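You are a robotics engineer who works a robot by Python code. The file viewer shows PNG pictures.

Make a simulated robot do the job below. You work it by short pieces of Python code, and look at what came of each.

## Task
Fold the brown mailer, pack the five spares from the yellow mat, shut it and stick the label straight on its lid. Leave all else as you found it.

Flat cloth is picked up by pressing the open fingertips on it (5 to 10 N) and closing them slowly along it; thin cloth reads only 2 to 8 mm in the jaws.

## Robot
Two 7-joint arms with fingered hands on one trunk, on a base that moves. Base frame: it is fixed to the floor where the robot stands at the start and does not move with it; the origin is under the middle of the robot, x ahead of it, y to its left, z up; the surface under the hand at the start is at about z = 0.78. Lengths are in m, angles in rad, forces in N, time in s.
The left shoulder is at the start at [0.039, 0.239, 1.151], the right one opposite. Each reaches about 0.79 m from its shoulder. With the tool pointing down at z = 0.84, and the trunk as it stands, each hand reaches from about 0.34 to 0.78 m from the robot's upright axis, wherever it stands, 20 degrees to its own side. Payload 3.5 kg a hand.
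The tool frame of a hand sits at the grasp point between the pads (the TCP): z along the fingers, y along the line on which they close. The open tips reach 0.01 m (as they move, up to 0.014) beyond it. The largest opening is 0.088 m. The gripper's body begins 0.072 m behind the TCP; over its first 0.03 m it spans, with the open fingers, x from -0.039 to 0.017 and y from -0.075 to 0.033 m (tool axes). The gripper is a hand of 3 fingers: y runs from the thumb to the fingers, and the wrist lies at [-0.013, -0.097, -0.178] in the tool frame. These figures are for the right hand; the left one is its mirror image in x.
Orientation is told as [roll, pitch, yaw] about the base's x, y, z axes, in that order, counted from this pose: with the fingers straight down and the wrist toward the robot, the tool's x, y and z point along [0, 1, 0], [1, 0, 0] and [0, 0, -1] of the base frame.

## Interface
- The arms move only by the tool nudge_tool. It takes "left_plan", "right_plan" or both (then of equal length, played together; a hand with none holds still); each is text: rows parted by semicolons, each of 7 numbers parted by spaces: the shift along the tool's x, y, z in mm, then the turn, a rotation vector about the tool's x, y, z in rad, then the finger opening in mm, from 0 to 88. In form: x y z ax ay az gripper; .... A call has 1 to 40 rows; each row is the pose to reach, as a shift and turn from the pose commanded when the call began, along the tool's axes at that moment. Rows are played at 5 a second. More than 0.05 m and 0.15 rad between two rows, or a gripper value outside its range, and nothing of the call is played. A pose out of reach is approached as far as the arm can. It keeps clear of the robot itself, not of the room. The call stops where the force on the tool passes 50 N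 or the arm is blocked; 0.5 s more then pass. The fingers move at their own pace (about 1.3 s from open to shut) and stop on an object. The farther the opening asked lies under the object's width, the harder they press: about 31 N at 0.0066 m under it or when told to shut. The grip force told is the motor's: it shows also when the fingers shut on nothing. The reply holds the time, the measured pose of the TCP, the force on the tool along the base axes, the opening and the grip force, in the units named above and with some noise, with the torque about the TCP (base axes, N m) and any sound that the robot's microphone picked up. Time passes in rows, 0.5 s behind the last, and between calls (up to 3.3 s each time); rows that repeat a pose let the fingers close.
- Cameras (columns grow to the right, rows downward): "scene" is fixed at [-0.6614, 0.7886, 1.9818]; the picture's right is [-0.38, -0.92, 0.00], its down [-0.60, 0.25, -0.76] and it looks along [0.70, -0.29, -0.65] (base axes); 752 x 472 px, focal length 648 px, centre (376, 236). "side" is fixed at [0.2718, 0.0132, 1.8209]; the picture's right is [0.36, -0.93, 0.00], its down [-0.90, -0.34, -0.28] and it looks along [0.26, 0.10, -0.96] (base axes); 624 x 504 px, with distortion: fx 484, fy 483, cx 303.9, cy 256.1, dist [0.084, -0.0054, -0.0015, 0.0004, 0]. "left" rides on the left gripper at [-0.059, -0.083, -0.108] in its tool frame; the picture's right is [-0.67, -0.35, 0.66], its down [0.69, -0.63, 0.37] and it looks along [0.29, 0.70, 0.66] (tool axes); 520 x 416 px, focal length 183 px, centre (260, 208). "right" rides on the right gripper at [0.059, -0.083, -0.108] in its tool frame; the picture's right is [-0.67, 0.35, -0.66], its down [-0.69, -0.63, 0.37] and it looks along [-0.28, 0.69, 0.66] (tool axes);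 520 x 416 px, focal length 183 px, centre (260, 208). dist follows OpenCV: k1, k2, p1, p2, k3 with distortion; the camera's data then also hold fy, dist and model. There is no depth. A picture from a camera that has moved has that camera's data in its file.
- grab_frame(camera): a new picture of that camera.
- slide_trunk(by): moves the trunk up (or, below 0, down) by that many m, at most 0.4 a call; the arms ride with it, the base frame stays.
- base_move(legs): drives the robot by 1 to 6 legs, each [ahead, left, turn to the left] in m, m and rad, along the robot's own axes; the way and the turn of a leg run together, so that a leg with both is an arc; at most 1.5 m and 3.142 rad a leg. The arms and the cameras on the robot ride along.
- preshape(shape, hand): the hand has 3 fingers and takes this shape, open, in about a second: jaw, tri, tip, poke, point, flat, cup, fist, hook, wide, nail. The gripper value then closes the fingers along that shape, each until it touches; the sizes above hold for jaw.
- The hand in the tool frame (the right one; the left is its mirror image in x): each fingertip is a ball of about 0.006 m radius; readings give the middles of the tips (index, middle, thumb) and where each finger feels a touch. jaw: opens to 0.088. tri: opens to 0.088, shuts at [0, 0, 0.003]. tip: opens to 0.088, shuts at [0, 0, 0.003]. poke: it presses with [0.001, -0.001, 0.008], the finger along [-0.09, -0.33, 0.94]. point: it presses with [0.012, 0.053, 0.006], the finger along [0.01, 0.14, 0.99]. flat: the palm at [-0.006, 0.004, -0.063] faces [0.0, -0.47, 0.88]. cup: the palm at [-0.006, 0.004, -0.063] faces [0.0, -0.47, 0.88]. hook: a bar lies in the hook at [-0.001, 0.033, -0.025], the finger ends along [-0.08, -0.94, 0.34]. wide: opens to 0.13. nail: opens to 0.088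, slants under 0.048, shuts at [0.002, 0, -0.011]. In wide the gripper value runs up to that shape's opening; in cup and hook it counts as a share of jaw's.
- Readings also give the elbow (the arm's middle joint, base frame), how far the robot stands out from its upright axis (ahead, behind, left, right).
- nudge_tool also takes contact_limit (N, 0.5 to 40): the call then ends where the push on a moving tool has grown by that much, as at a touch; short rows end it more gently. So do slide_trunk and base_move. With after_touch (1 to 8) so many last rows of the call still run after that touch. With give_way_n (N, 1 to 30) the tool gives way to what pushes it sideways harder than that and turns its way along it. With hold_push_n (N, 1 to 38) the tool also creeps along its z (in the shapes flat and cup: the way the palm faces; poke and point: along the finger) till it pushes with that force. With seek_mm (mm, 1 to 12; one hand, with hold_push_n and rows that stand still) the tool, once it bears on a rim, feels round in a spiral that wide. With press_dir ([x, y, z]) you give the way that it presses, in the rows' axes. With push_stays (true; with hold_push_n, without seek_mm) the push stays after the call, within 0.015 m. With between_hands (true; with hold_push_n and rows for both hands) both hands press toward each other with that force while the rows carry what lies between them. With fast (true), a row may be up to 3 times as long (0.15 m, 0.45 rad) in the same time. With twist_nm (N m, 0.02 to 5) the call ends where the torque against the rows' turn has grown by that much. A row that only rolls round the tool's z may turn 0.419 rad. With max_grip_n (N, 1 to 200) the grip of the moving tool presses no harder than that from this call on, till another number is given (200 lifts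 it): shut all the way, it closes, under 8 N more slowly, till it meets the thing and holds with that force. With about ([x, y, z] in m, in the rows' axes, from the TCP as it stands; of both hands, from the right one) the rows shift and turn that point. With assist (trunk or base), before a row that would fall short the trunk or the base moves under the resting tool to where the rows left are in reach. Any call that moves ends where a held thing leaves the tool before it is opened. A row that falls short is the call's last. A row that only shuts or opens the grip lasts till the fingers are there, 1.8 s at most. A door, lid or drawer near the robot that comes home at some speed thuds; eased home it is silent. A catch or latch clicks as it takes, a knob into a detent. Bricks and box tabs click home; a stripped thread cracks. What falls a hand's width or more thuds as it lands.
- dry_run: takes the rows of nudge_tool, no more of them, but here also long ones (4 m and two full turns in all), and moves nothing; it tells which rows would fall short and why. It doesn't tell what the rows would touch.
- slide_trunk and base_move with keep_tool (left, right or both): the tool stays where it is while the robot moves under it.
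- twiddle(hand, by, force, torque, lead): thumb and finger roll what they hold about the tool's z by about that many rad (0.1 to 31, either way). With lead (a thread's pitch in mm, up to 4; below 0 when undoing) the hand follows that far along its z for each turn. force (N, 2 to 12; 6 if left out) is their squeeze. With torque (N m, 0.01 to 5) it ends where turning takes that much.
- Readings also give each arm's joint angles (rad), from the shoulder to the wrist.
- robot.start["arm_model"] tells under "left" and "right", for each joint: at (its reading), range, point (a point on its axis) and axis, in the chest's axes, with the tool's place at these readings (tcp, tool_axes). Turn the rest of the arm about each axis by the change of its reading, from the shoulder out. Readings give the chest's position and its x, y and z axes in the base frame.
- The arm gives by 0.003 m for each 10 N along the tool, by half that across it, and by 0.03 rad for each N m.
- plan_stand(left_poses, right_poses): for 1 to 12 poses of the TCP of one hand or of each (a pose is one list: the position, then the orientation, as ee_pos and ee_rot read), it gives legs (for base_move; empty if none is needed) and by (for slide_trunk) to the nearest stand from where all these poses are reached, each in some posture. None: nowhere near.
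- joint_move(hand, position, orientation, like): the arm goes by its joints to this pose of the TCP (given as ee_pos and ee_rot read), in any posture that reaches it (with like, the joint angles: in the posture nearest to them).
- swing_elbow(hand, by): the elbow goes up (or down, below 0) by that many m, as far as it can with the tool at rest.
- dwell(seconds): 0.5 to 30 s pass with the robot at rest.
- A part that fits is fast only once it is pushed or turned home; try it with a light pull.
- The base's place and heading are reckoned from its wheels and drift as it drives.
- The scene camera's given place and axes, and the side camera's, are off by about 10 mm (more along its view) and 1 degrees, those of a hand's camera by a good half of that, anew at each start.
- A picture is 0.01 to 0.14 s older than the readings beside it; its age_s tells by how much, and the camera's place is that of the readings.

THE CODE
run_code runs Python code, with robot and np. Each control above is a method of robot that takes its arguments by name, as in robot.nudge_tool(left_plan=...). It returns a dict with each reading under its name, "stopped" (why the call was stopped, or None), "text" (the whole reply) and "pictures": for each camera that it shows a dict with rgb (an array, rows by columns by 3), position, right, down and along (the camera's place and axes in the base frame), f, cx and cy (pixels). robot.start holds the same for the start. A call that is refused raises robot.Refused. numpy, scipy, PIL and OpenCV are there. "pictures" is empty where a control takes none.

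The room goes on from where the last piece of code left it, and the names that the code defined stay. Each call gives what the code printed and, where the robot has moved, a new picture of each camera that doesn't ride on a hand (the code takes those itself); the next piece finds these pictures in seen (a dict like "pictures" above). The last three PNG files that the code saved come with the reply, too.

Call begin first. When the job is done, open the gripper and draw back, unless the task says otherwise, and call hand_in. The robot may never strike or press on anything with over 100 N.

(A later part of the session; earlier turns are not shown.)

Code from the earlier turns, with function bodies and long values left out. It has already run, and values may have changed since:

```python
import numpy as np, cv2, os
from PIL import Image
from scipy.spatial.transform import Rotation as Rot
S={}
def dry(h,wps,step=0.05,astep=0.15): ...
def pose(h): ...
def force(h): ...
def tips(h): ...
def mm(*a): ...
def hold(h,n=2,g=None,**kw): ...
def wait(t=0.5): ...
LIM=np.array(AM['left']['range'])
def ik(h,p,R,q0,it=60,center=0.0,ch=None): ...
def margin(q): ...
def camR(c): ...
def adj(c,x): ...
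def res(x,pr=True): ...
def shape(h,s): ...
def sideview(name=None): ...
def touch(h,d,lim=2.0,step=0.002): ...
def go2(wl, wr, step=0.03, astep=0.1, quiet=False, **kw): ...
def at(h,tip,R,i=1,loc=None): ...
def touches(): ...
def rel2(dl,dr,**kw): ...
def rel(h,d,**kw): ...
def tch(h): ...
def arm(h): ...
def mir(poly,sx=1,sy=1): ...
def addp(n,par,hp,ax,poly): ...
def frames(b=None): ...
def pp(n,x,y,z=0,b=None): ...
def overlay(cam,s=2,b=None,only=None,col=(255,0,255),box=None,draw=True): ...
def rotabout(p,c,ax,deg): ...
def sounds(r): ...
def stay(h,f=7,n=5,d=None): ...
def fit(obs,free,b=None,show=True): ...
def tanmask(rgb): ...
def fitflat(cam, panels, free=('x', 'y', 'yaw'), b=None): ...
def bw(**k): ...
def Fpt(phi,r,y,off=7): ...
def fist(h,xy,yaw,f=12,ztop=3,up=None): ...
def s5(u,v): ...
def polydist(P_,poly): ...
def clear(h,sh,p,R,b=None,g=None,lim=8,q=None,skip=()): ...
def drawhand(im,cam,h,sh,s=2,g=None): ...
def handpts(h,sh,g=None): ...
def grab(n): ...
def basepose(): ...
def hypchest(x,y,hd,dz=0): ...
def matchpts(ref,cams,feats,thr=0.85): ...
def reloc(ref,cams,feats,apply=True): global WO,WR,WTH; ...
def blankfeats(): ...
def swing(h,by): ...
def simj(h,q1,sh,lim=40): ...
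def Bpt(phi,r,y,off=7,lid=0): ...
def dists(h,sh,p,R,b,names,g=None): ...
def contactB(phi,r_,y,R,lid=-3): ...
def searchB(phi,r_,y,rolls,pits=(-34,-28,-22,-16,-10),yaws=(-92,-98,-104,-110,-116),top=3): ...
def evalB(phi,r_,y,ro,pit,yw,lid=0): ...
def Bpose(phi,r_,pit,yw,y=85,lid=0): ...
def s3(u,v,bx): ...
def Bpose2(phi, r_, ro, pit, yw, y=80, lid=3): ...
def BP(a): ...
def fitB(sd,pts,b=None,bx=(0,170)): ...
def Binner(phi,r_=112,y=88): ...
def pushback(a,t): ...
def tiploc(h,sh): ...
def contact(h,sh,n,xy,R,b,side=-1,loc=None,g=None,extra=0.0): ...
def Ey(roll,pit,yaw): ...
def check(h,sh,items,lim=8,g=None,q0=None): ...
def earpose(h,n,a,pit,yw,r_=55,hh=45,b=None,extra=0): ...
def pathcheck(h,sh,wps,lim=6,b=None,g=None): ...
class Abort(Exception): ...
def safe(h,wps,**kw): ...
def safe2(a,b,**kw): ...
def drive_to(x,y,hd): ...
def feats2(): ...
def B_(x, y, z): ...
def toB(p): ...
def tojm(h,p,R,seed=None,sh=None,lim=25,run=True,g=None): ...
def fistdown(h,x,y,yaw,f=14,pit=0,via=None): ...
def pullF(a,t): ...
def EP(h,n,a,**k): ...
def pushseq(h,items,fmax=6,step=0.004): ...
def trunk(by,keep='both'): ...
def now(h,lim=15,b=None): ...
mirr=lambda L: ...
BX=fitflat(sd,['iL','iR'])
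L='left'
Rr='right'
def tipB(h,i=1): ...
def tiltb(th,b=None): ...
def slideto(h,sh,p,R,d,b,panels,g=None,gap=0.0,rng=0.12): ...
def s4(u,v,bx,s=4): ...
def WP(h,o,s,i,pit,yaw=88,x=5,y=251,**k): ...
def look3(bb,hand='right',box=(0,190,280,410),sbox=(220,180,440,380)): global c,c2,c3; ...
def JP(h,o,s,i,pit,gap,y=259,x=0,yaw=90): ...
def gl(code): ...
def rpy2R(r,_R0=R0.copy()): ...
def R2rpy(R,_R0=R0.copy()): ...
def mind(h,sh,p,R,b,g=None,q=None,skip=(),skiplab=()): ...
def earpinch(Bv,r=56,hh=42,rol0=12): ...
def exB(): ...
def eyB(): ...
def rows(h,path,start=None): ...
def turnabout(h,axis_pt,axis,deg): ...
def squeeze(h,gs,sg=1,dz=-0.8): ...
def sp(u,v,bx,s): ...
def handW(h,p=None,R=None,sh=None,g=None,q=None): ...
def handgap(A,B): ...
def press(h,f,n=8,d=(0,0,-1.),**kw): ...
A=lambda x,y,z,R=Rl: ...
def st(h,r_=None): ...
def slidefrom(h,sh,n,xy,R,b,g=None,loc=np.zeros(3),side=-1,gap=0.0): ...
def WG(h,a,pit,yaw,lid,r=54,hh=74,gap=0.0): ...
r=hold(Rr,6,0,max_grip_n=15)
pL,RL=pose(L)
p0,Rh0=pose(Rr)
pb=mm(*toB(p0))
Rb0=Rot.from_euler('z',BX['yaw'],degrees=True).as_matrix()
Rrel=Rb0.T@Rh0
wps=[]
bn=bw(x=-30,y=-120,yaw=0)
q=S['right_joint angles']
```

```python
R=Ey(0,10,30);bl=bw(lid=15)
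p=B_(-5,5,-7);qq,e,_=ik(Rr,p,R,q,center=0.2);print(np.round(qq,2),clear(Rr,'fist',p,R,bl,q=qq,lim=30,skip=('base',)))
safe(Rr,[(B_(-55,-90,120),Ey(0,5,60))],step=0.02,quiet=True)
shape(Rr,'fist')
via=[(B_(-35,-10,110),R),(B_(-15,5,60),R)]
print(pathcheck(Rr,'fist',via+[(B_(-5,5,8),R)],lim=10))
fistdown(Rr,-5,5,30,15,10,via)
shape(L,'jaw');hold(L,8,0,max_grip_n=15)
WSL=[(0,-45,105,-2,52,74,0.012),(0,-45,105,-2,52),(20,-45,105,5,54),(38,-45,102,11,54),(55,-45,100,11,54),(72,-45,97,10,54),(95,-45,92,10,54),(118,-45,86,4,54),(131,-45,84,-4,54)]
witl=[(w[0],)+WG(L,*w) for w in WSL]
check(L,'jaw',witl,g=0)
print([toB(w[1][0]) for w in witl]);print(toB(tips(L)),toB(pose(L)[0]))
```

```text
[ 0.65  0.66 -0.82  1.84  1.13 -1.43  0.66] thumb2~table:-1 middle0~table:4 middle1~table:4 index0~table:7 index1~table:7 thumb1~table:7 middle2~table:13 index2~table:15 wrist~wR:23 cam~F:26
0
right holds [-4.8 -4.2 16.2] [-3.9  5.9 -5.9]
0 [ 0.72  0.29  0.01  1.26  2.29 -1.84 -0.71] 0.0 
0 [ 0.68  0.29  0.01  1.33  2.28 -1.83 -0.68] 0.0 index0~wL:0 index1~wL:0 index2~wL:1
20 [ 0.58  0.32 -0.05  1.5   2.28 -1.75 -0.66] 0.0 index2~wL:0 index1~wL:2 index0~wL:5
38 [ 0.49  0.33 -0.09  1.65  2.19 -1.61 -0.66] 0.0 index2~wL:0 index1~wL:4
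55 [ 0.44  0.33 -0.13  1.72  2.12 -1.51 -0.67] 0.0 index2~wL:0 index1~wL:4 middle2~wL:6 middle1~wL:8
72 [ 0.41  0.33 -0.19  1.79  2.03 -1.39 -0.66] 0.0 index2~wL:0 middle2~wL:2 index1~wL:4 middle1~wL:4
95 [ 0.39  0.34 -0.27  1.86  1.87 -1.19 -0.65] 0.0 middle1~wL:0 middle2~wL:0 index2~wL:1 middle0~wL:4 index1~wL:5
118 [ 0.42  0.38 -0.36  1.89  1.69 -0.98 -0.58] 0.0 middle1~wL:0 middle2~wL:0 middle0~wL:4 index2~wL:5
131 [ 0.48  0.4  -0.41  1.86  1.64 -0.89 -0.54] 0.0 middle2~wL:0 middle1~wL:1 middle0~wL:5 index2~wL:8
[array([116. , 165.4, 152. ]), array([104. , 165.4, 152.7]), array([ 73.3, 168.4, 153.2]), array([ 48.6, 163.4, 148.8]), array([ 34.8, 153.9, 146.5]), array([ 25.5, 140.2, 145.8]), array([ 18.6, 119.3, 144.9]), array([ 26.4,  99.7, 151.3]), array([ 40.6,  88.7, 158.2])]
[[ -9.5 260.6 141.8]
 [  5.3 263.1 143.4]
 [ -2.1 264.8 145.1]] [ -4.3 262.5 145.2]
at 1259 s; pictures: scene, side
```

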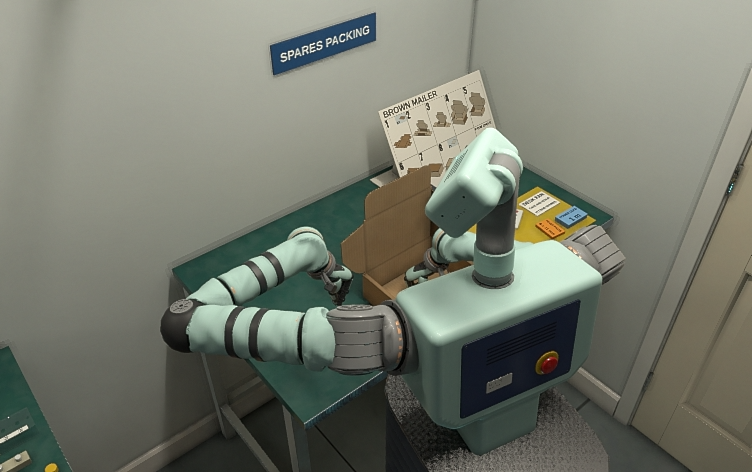

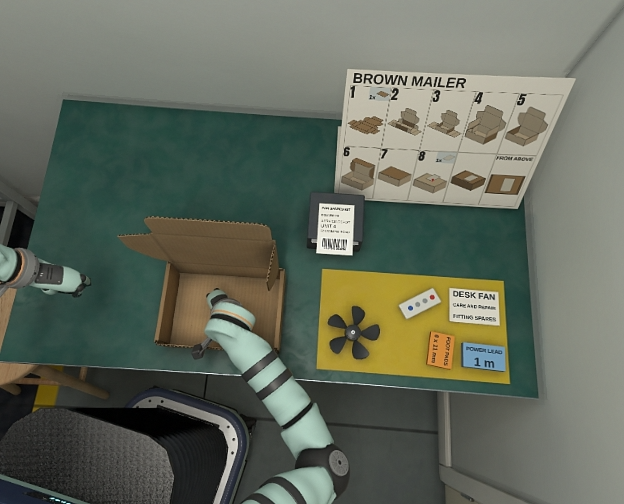

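```python
R=witl[0][1][1]
wps=[(B_(60,250,160),Ey(0,-20,-95)),(B_(120,225,155),R),witl[0][1]]
print(pathcheck(L,'jaw',wps,g=0,lim=8));print(dry(L,wps))
safe(L,wps,step=0.02);arm(L)
pushseq(L,[(w[0],w[1]) for w in witl[1:5]],fmax=7)
look3(witl[4][2],'left',box=(80,180,340,400),sbox=(280,160,500,360))
```

```text
0
every row is in reach
left fingertips at the last pose, as now bent (base frame): [[0.448, 0.42, 0.93], [0.463, 0.422, 0.93], [0.455, 0.423, 0.929]]
left p [ 85.2  45.9 151.7] rpy [  -0.1  -45.  -105. ] F [-0.3 -0.2  0.2] w 0.0 gf 15.5
left q [0.777, 0.604, -0.452, 1.281, 2.583, -1.429, -0.995] elbow [-95. 385. 203.] wrist [146. 229. 212.]
0 [-0.1  0.1  0.7] [ 0.4 -2.2 13.9] None
20 [ 1.2 -0.2 -0.1] [-1.4 -2.8 14.9] None
38 [3.2 0.8 0.2] [-1.7 -2.9 15.3] None
55 [2.5 1.7 1.3] [-1.9 -2.5 13.7] None
at 1269 s; pictures: scene, side, a.png, b.png, c.png
```

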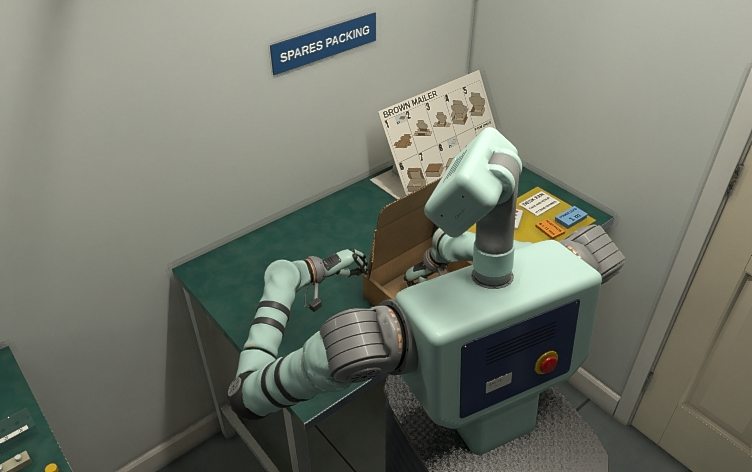

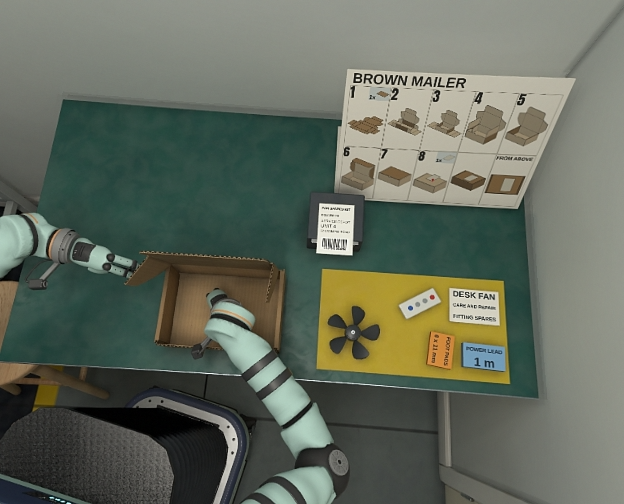

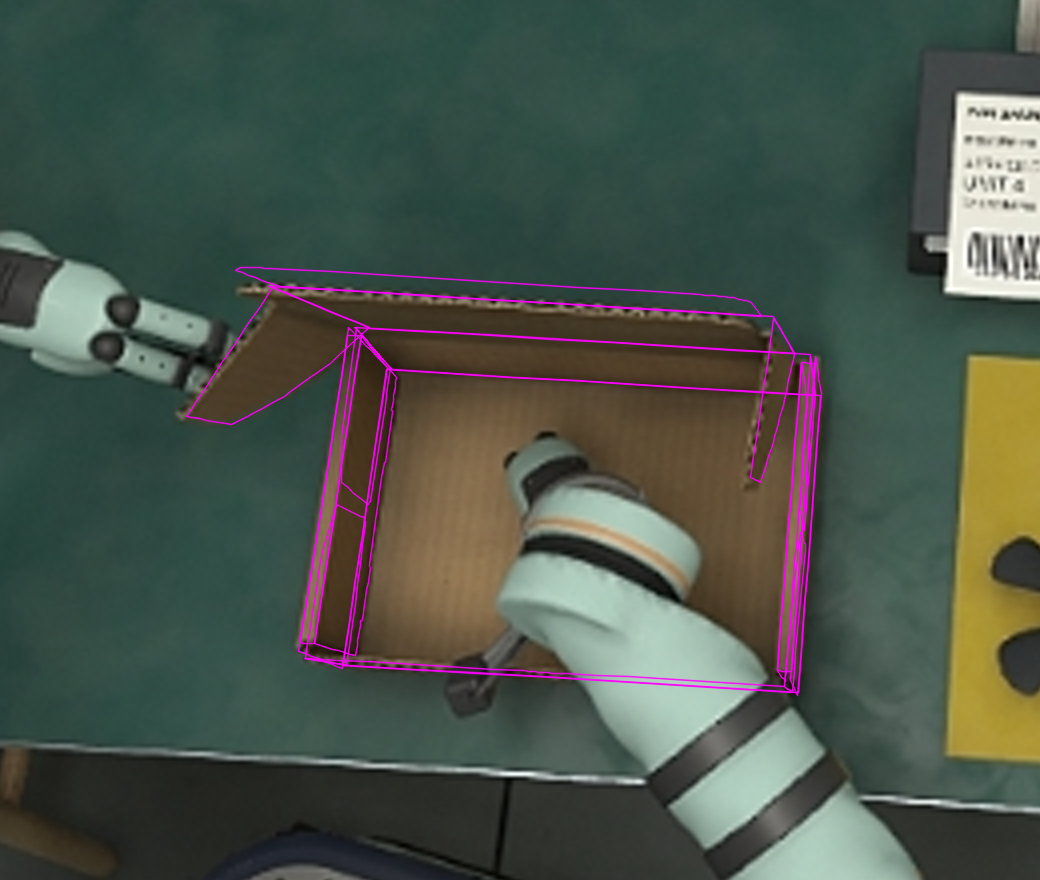

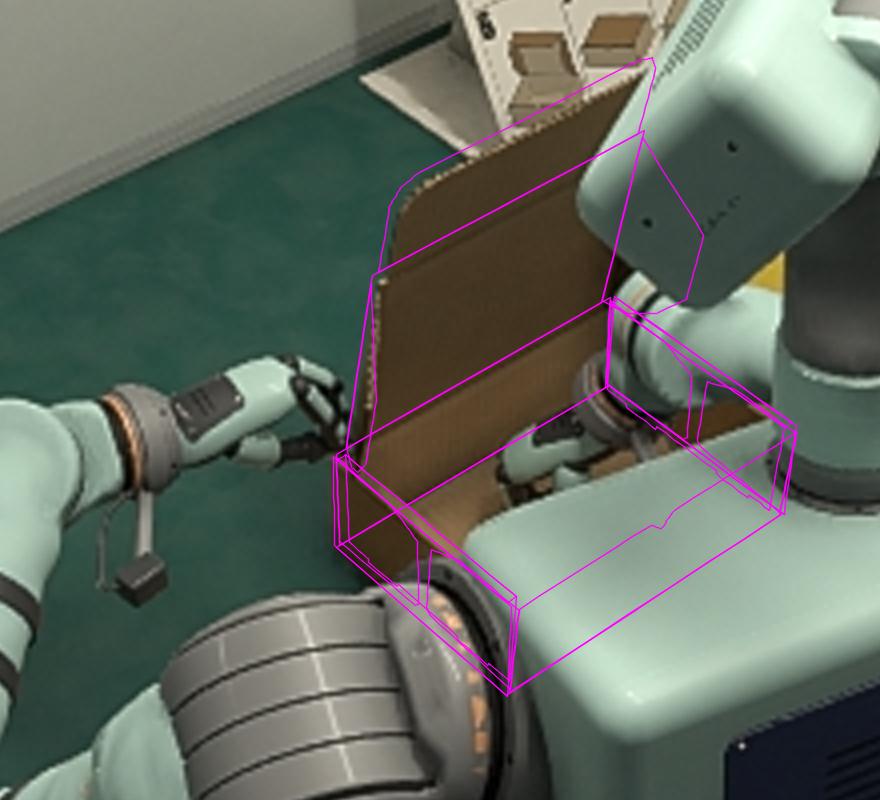

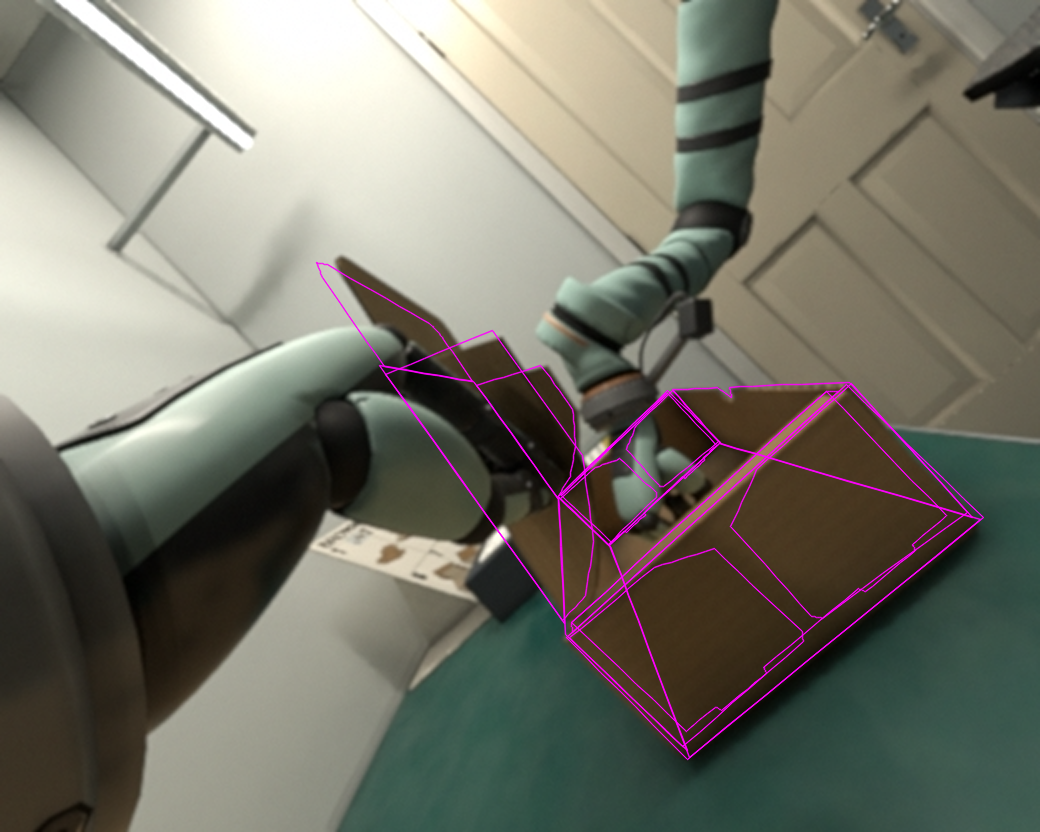

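```python
pushseq(L,[(w[0],w[1]) for w in witl[5:]],fmax=7)
c=grab('side');Image.fromarray(overlay(c,4,b=witl[-1][2],box=(80,180,340,400))).save('a.png')
wait(2.5)
for a,yaw,lid in [(105,90,-2),(74,96,0)]:
    (p,R),b=WG(L,a,-45,yaw,lid,54)
    pushseq(L,[(a,(p,R))],fmax=7,step=0.006)
wait(1)
b=bw(wL=95,lid=-2)
c=grab('side');Image.fromarray(overlay(c,6,b=b,box=(120,200,300,370))).save('b.png')
```

```text
72 [1.1 1.6 0.8] [-0.3 -2.9 14.1] None
95 [0.7 2.6 0. ] [-1.5 -3.3 14.8] [None, [0.0123, 0.0161, -0.0011], None]
118 [ 0.1  2.7 -0.1] [-0.5 -2.1 13.9] [None, [0.0138, 0.0155, -0.0011], None]
131 [-1.1  2.3  0.5] [-1.1 -2.8 14.6] [None, [0.0151, 0.0157, -0.0009], None]
105 [-0.2  0.1  0.1] [-0.9 -1.5 15.1] [None, [0.0132, 0.0172, -0.0016], None]
74 [1.  0.5 0. ] [-0.7 -1.3 14.3] None
at 1281 s; pictures: scene, side, a.png, b.png
```

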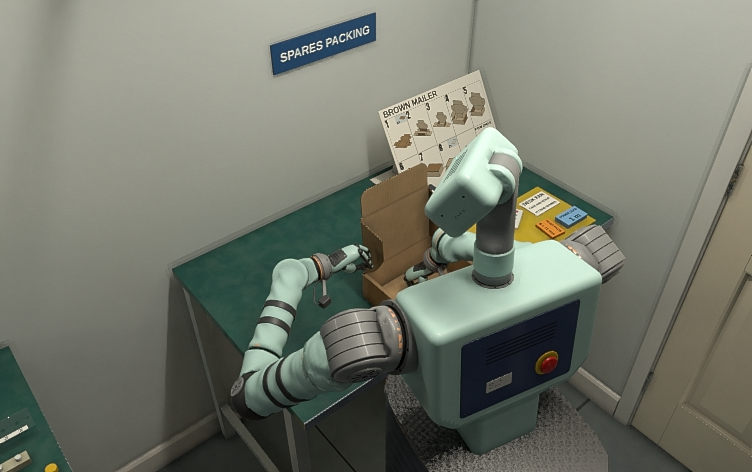

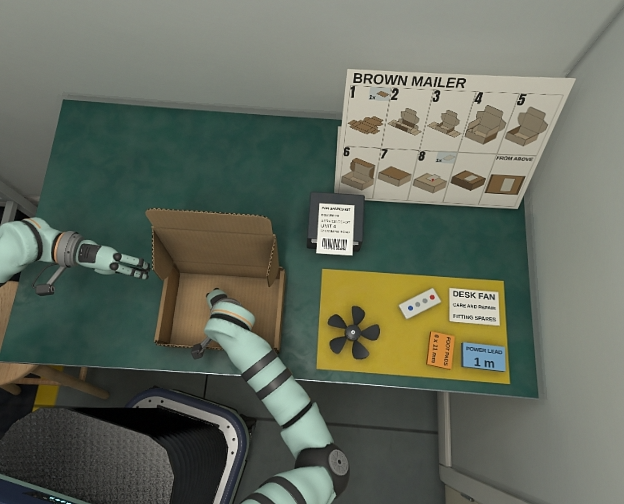

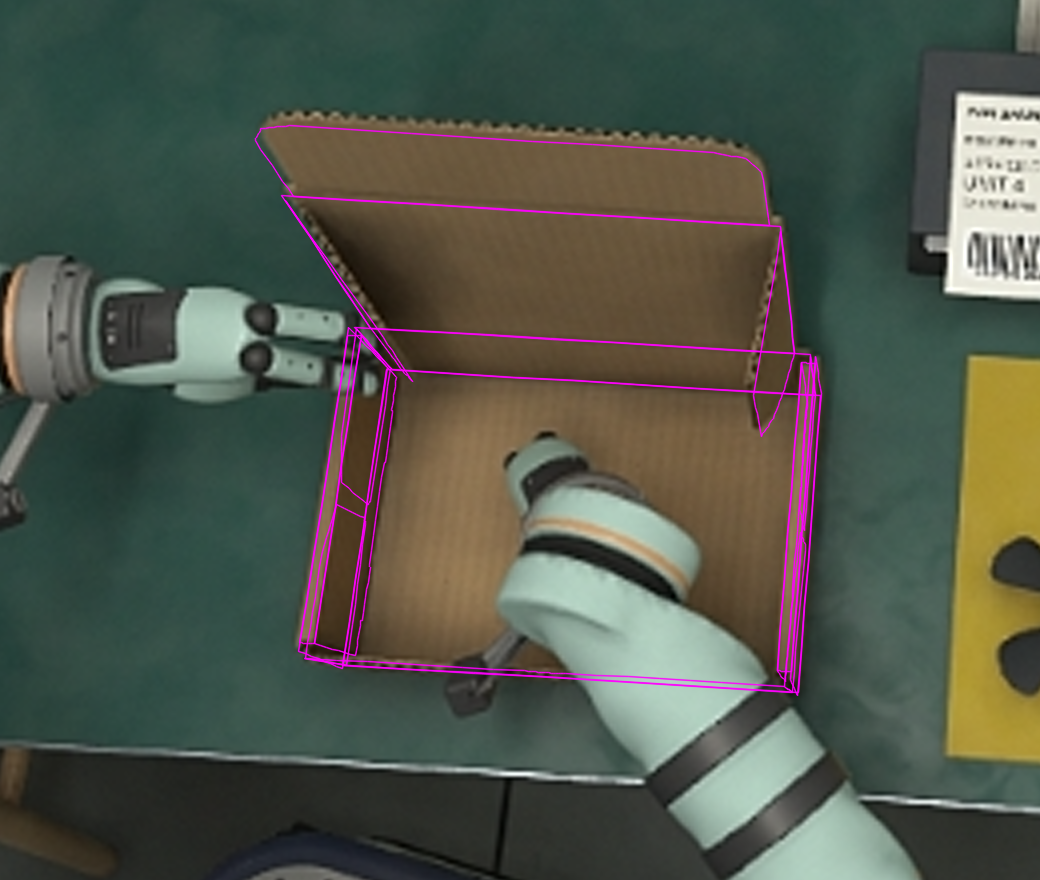

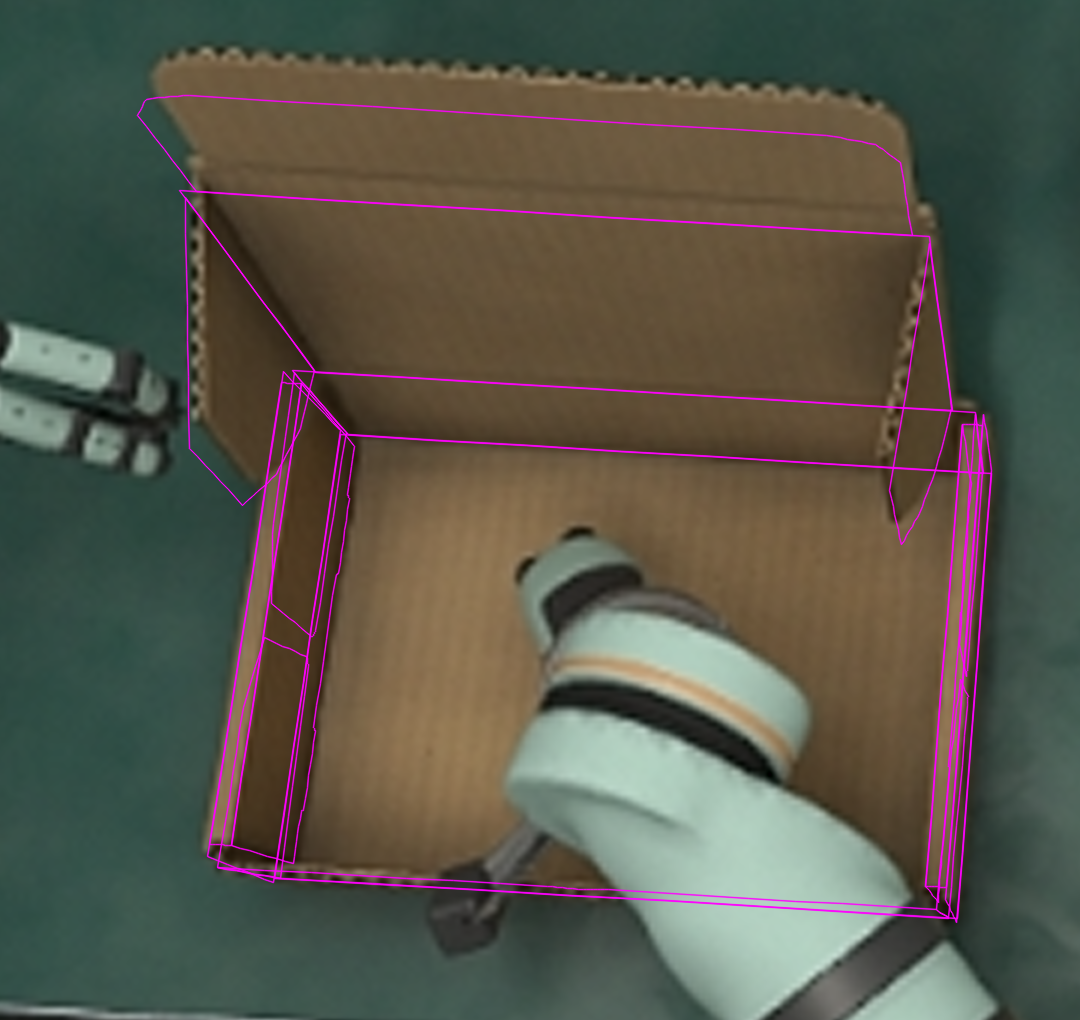

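```python
BX.update(wL=94.5,wR=96.5,lid=-5,tuck=1)
def TK(h,phi,lid,al,y0,r=52,lag=0):
    sg=1 if h=='left' else -1
    b=bw(tuck=phi,lid=lid);Rn,t=frames(b)['tuck'];p=t+Rn@mm(319.5+r,sg*y0,0)
    Rn2=frames(bw(tuck=phi-lag,lid=lid))['tuck'][0];a=np.radians(al)
    z=Rn2@np.array([-np.sin(a),-sg*np.cos(a),0]);y=-Rn2[:,2];x=np.cross(y,z)
    return (p-z*0.003,np.c_[x,y,z]),b
for al,y0 in [(50,62),(65,55),(80,50)]:
    print('al',al)
    its=[(ph,)+TK(L,ph,-6,al,y0,lag=lag) for ph,lag in [(1,0),(25,0),(50,3),(75,8),(100,14)]]
    check(L,'jaw',its,g=4,lim=12)
    print([handgap(handW(Rr),handW(L,*w[1],'jaw',4)) for w in its],np.round(np.degrees(R2rpy(its[0][1][1]))),np.round(np.degrees(R2rpy(its[-1][1][1]))))
print(LIM)
```

```text
al 50
1 [ 1.13  0.46 -0.56  1.87  1.27 -1.87  2.22] 0.0 index2~tuck:1 middle2~tuck:1 thumb2~tuck:1 index1~tuck:7 thumb1~tuck:9 middle1~tuck:10
25 [ 0.85  0.2  -0.49  2.1   0.64 -1.84  1.86] 0.0 index2~tuck:1 middle2~tuck:1 thumb2~tuck:1 index1~tuck:7 thumb1~tuck:9 middle1~tuck:10
50 [ 0.64  0.2  -0.66  2.18  0.04 -1.42  1.6 ] 0.0 index2~tuck:1 middle2~tuck:1 thumb2~tuck:1 index1~tuck:7 thumb1~tuck:9 middle1~tuck:10
75 [ 0.48  0.24 -0.77  2.12 -0.58 -0.98  1.6 ] 0.0 middle2~tuck:0 index2~tuck:1 thumb2~tuck:1 thumb1~tuck:7 index1~tuck:8 middle1~tuck:10
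100 [ 0.41  0.28 -0.83  1.93 -1.36 -0.75  2.04] 0.0 middle2~tuck:-1 thumb2~tuck:1 index2~tuck:2 thumb1~tuck:5 index1~tuck:10 middle1~tuck:10
[(154, 'wrist', 'thumb2'), (136, 'wrist', 'thumb2'), (115, 'wrist', 'thumb1'), (81, 'wrist', 'cam'), (45, 'cam', 'cam')] [-40.   7.   0.] [-40. -78.   0.]
al 65
1 [ 1.49  0.61 -0.94  1.72  1.52 -1.81  2.29] 0.0 index2~tuck:1 middle2~tuck:1 thumb2~tuck:1 index1~tuck:7 thumb1~tuck:9 middle1~tuck:10
25 [ 1.11  0.3  -0.68  1.99  0.91 -2.19  2.17] 0.0 index2~tuck:1 middle2~tuck:1 thumb2~tuck:1 index1~tuck:7 thumb1~tuck:9 middle1~tuck:10
50 [ 0.76  0.09 -0.73  2.1   0.06 -1.81  1.65] 0.0 index2~tuck:1 middle2~tuck:1 thumb2~tuck:1 index1~tuck:7 thumb1~tuck:8 middle1~tuck:10
75 [ 0.6   0.15 -0.89  2.06 -0.55 -1.41  1.64] 0.0 middle2~tuck:0 index2~tuck:1 thumb2~tuck:1 thumb1~tuck:7 index1~tuck:9 middle1~tuck:10
100 [ 0.51  0.2  -0.97  1.87 -1.16 -1.17  1.9 ] 0.0 middle2~tuck:0 index2~tuck:1 thumb2~tuck:1 thumb1~tuck:5 index1~tuck:10 middle1~tuck:11
[(151, 'wrist', 'thumb2'), (133, 'wrist', 'thumb2'), (95, 'wrist', 'cam'), (49, 'wrist', 'cam'), (13, 'cam', 'cam')] [-25.   6.   0.] [-25. -78.   0.]
al 80
1 [ 1.8   0.58 -1.27  1.54  1.76 -1.78  2.22] 0.0 index2~tuck:1 middle2~tuck:1 thumb2~tuck:1 index1~tuck:7 thumb1~tuck:9 middle1~tuck:10
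25 [ 1.85  0.57 -1.42  1.86  1.45 -1.96  2.63] 0.0 index2~tuck:1 middle2~tuck:1 thumb2~tuck:1 index1~tuck:7 thumb1~tuck:9 middle1~tuck:10
50 [ 0.88 -0.02 -0.77  1.96  0.08 -2.13  1.71] 0.0 index2~tuck:1 middle2~tuck:1 thumb2~tuck:1 index1~tuck:7 thumb1~tuck:8 middle1~tuck:10
75 [ 0.67  0.01 -0.93  1.92 -0.57 -1.71  1.62] 0.0 index2~tuck:1 middle2~tuck:1 thumb2~tuck:1 thumb1~tuck:7 index1~tuck:9 middle1~tuck:11
100 [ 0.58  0.06 -1.02  1.74 -1.09 -1.5   1.85] 0.0 middle2~tuck:0 index2~tuck:1 thumb2~tuck:1 thumb1~tuck:5 index1~tuck:10 middle1~tuck:12
[(149, 'wrist', 'thumb2'), (129, 'wrist', 'thumb1'), (73, 'wrist', 'cam'), (19, 'wrist', 'cam'), (-7, 'wrist', 'cam')] [-10.   7.   0.] [-10. -78.   0.]
[[-1.1519  2.9671]
 [-0.4014  2.5656]
 [-2.5656  2.5656]
 [ 0.0349  2.5133]
 [-2.8623  2.8623]
 [-2.8623  2.8623]
 [-3.002   3.002 ]]
at 1281 s; pictures: none, as the robot has not moved
```

```python
AL,Y0=45,66
(p0,R_0),b=TK(L,1,-5,AL,Y0)
pre=p0-R_0[:,2]*0.05
wps=[(B_(20,200,200),Ey(0,-30,-80),40),(B_(70,170,320),Rot.from_matrix(R_0).as_matrix()@Rot.from_euler('z',25,degrees=True).as_matrix(),40),(pre,R_0,40)]
print([np.round(np.degrees(R2rpy(w[1]))) for w in wps])
print(pathcheck(L,'jaw',wps,g=40,lim=8));print(dry(L,wps))
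its=[(ph,)+TK(L,ph,-6,AL,Y0,lag=lag) for ph,lag in [(1,0),(25,0),(50,3),(75,8),(100,14)]]
check(L,'jaw',its,g=4,lim=16)
check(L,'jaw',its[-2:],g=30,lim=10)
```

```text
[array([  0., -30., -80.]), array([-44., -12., -18.]), array([-45.,   5.,   0.])]
0
every row is in reach
left fingertips at the last pose, as now bent (base frame): [[0.468, 0.355, 1.109], [0.464, 0.365, 1.099], [0.465, 0.36, 1.105]]
1 [ 1.03  0.41 -0.46  1.91  1.19 -1.85  2.16] 0.0 index2~tuck:1 middle2~tuck:1 thumb2~tuck:1 index1~tuck:7 thumb1~tuck:9 middle1~tuck:10 index0~tuck:12
25 [ 0.79  0.21 -0.46  2.12  0.61 -1.71  1.81] 0.0 index2~tuck:1 middle2~tuck:1 thumb2~tuck:1 index1~tuck:7 thumb1~tuck:9 middle1~tuck:10 index0~tuck:12
50 [ 0.59  0.22 -0.62  2.2   0.05 -1.28  1.57] 0.0 index2~tuck:1 middle2~tuck:1 thumb2~tuck:1 index1~tuck:7 thumb1~tuck:9 middle1~tuck:10 index0~tuck:13
75 [ 0.43  0.24 -0.71  2.12 -0.58 -0.8   1.55] 0.0 middle2~tuck:0 index2~tuck:1 thumb2~tuck:1 thumb1~tuck:7 index1~tuck:8 middle1~tuck:10 index0~tuck:15
100 [ 0.4   0.31 -0.79  1.94 -1.45 -0.63  2.14] 0.0 middle2~tuck:-1 thumb2~tuck:1 index2~tuck:2 thumb1~tuck:6 thumb1~wL:7 thumb0~wL:8 index1~tuck:10 middle1~tuck:10
75 [ 0.24 -0.03 -0.54  2.11 -0.39 -0.54  0.97] 0.0 
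100 [ 0.1  -0.14 -0.44  1.92 -0.53  0.14  0.49] 0.0 thumb1~wL:7 thumb0~wL:9
at 1281 s; pictures: scene, side
```

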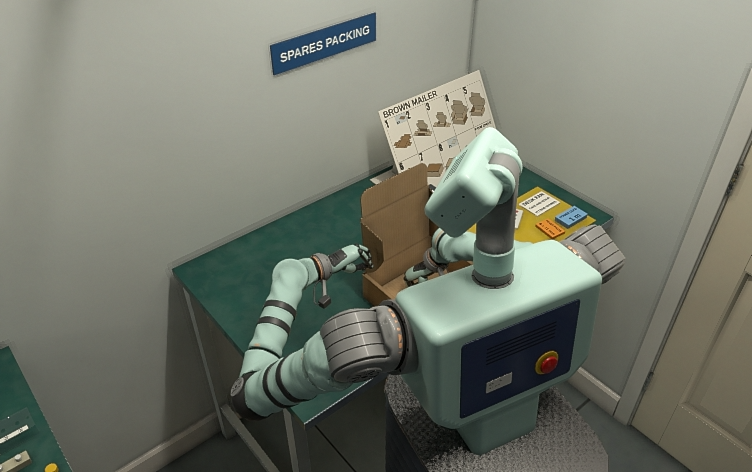

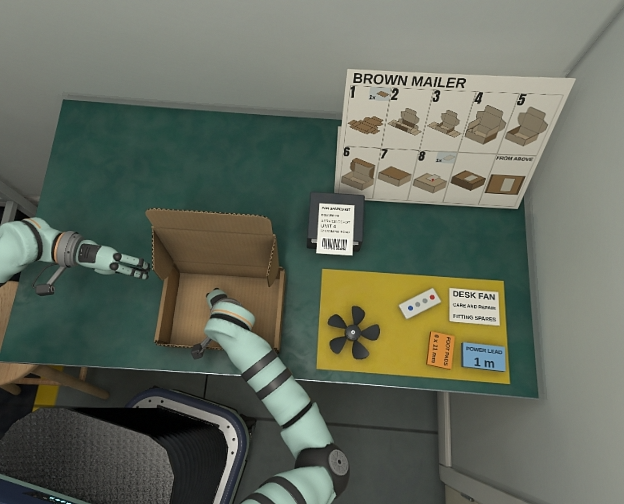

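```python
AL,Y0=50,60
(p0,R_0),b=TK(L,1,-5,AL,Y0)
pre=p0-R_0[:,2]*0.05
wps=[(B_(20,200,200),Ey(0,-30,-80),40),(B_(70,160,325),R_0@Rot.from_euler('z',25,degrees=True).as_matrix(),40),(pre,R_0,40)]
print(pathcheck(L,'jaw',wps,g=40,lim=8))
safe(L,wps,step=0.02,astep=0.08);arm(L)
safe(L,[(p0,R_0)],step=0.008,contact_limit=3);arm(L)
look3(BX,'left',box=(80,140,340,400),sbox=(280,120,500,340));print(force(Rr))
```

```text
0
left p [ 80.  -26.  329.9] rpy [-39.7   5.4  -0.2] F [-0.2  0.4  0.6] w 0.0377 gf 0.0
left q [1.311, 0.731, -0.709, 1.939, 1.44, -1.726, 2.307] elbow [-23. 354. 343.] wrist [ -7.  96. 469.]
left p [ 77.  -58.  293.2] rpy [-39.9   5.9   0.1] F [0.8 0.8 0.3] w 0.0377 gf 0.0
left q [1.279, 0.63, -0.777, 1.89, 1.304, -1.682, 2.327] elbow [-24. 328. 320.] wrist [ -9.  64. 432.]
[-0.4409 -0.0748 13.9   ]
at 1289 s; pictures: scene, side, a.png, b.png, c.png
```

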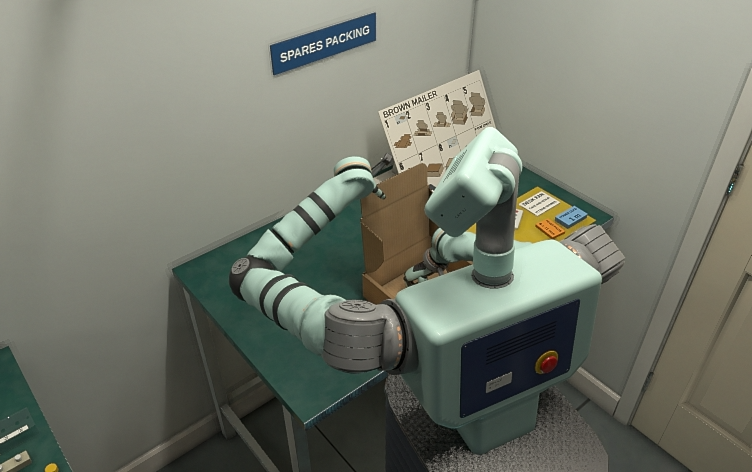

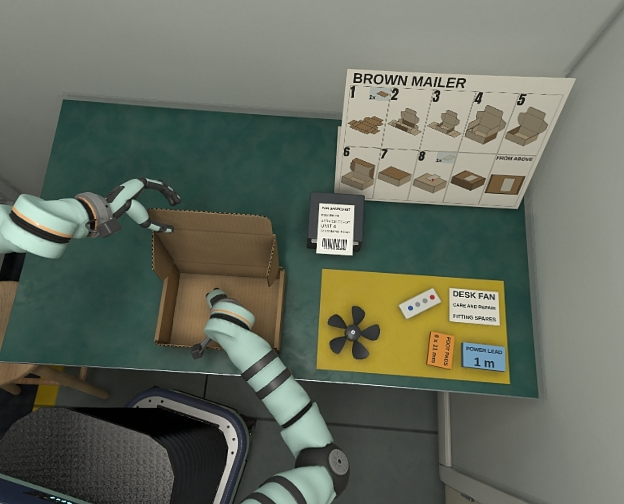

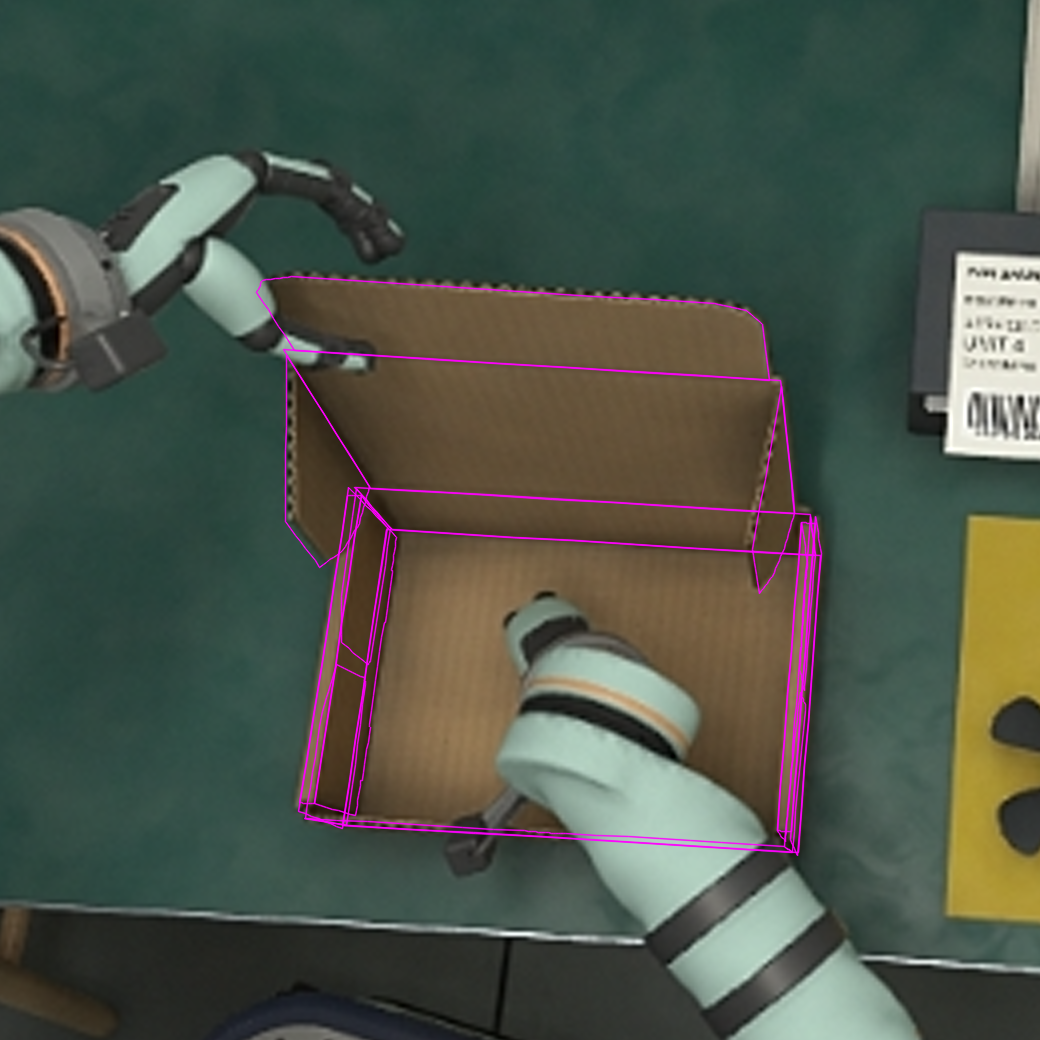

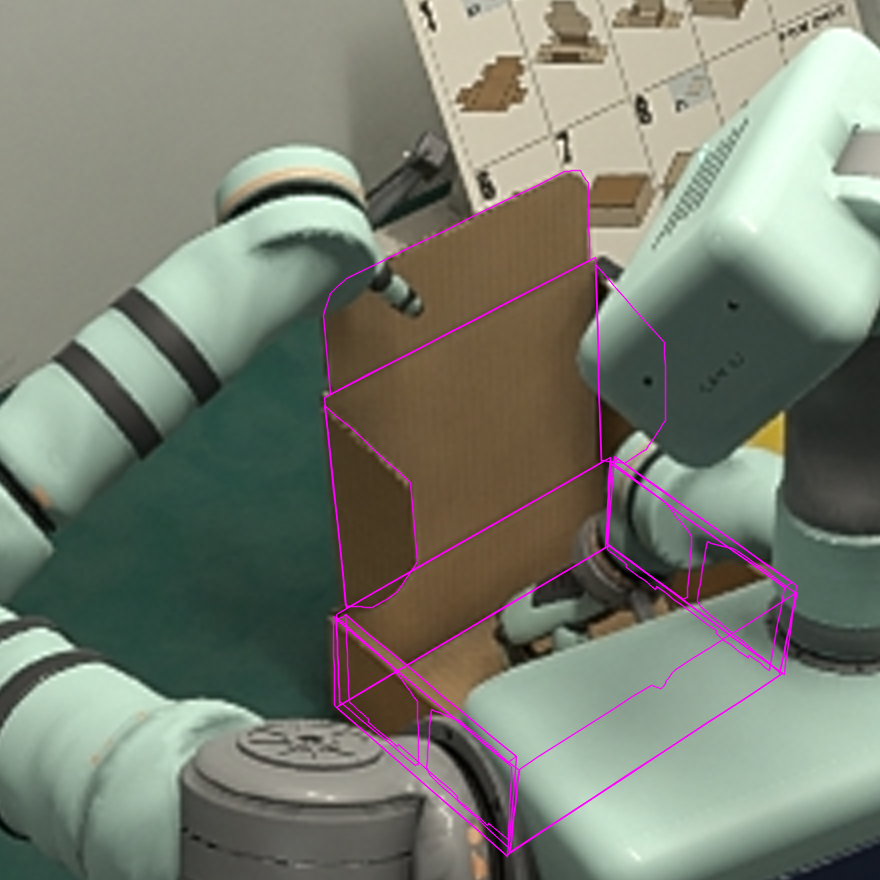

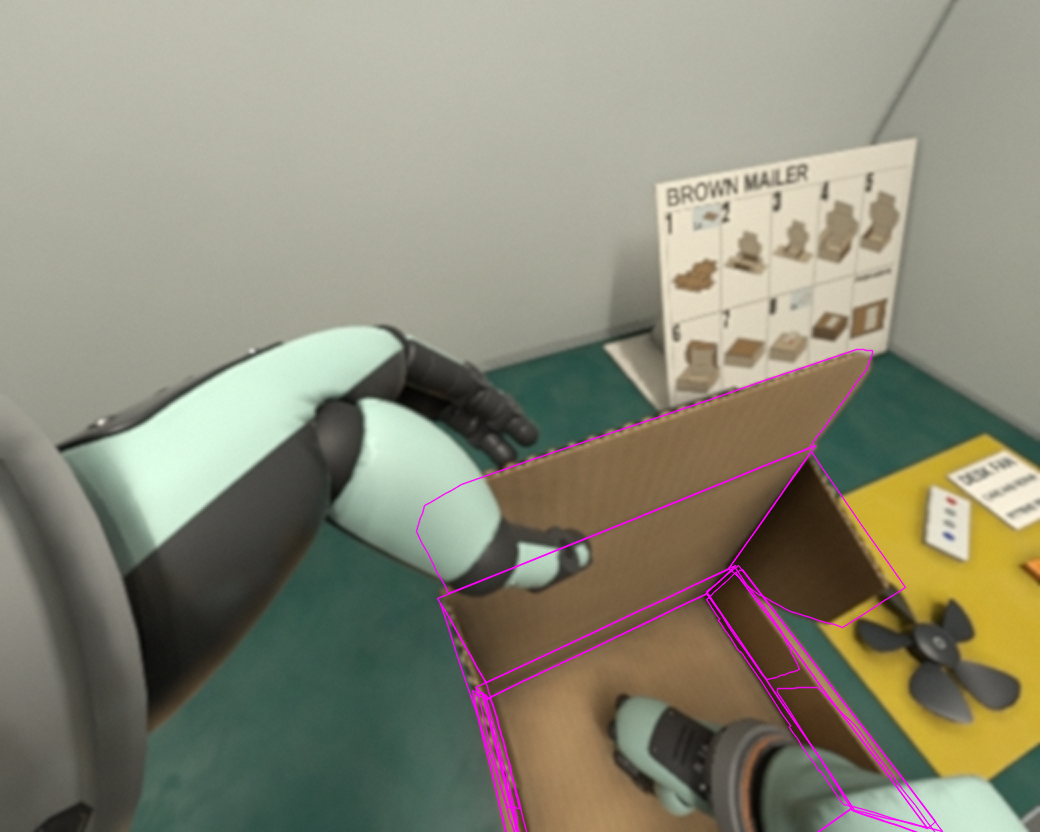

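```python
r=hold(L,8,0,max_grip_n=20);st(L,r)
if r['stopped']: r=hold(L,6,0,max_grip_n=20);st(L,r)
print(np.round((tips(L)-pose(L)[0])@pose(L)[1]*1000,1))
its=[(ph,TK(L,ph,lid,AL,Y0,lag=lag)[0]) for ph,lid,lag in [(10,-3,0),(20,-4,0),(30,-5,0),(40,-5,1),(50,-6,3)]]
pushseq(L,its,fmax=16,step=0.003);st(L)
look3(bw(tuck=50,lid=-6),'left',box=(80,140,340,400),sbox=(280,120,500,340))
```

```text
[-0.2 -2.   0.3] 0.0001 19.6 [ 68.  286.2  59.1 293.9] 5.8 None
[[-4.8  1.2  3.4]
 [11.2  2.2  1.4]
 [-0.  -7.7  1.9]]
10 [ 0.7 -2.9  5.2] [ 0.1  0.2 14.5] [[-0.0067, -0.0006, 0.0025], [0.0072, -0.0003, 0.0013], [-0.0008, -0.0035, 0.0017]]
20 [-0.1 -0.8  7.7] [-0.6 -1.  14.7] [[-0.0051, -0.0007, 0.0024], [0.0084, -0.0004, 0.002], [-0.0004, -0.0033, 0.0017]]
30 [-0.7 -3.6 16.9] [ 1.4 -1.2 14.3] [[-0.0063, 0.0023, 0.0045], [0.0093, -0.0003, 0.0017], [-0.0035, -0.0022, 0.0024]]
Traceback (most recent call last):
  File "code179", line 5, in <module>
    pushseq(L,its,fmax=16,step=0.003);st(L)
    ~~~~~~~^^^^^^^^^^^^^^^^^^^^^^^^^^
  File "code79", line 9, in pushseq
    if np.linalg.norm(force(h))>fmax: raise Abort('force %s'%force(h))
                                      ^^^^^^^^^^^^^^^^^^^^^^^^^^^^^^^^
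Abort: force [-0.8656 -3.186  16.2   ]
at 1299 s; pictures: scene, side
```

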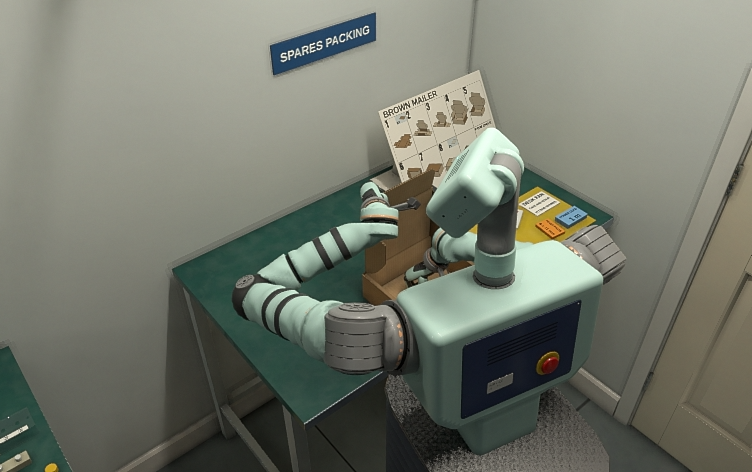

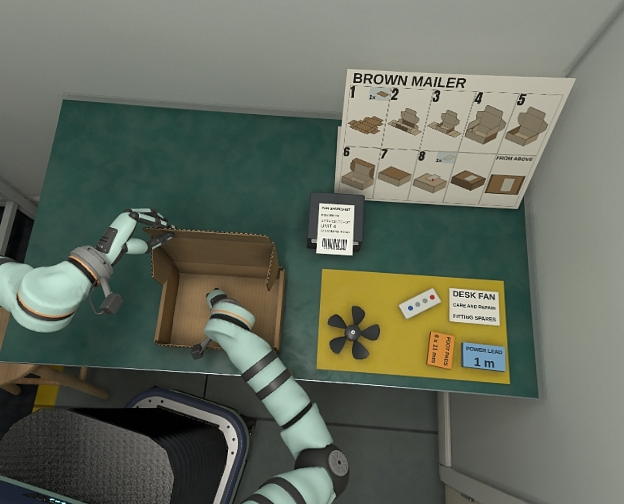

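```python
look3(bw(tuck=12,lid=0),'left',box=(80,180,340,400),sbox=(280,120,500,340));st(L);print(toB(pose(L)[0]),toB(its[2][1][0]))
```

```text
[-0.9 -3.2 16.2] 0.0001 20.0 [ 68.4 283.6  59.  289.1] -23.8 None
[ 78.6  62.3 290.1] [ 79.9  61.9 288.2]
at 1299 s; pictures: a.png, b.png, c.png
```

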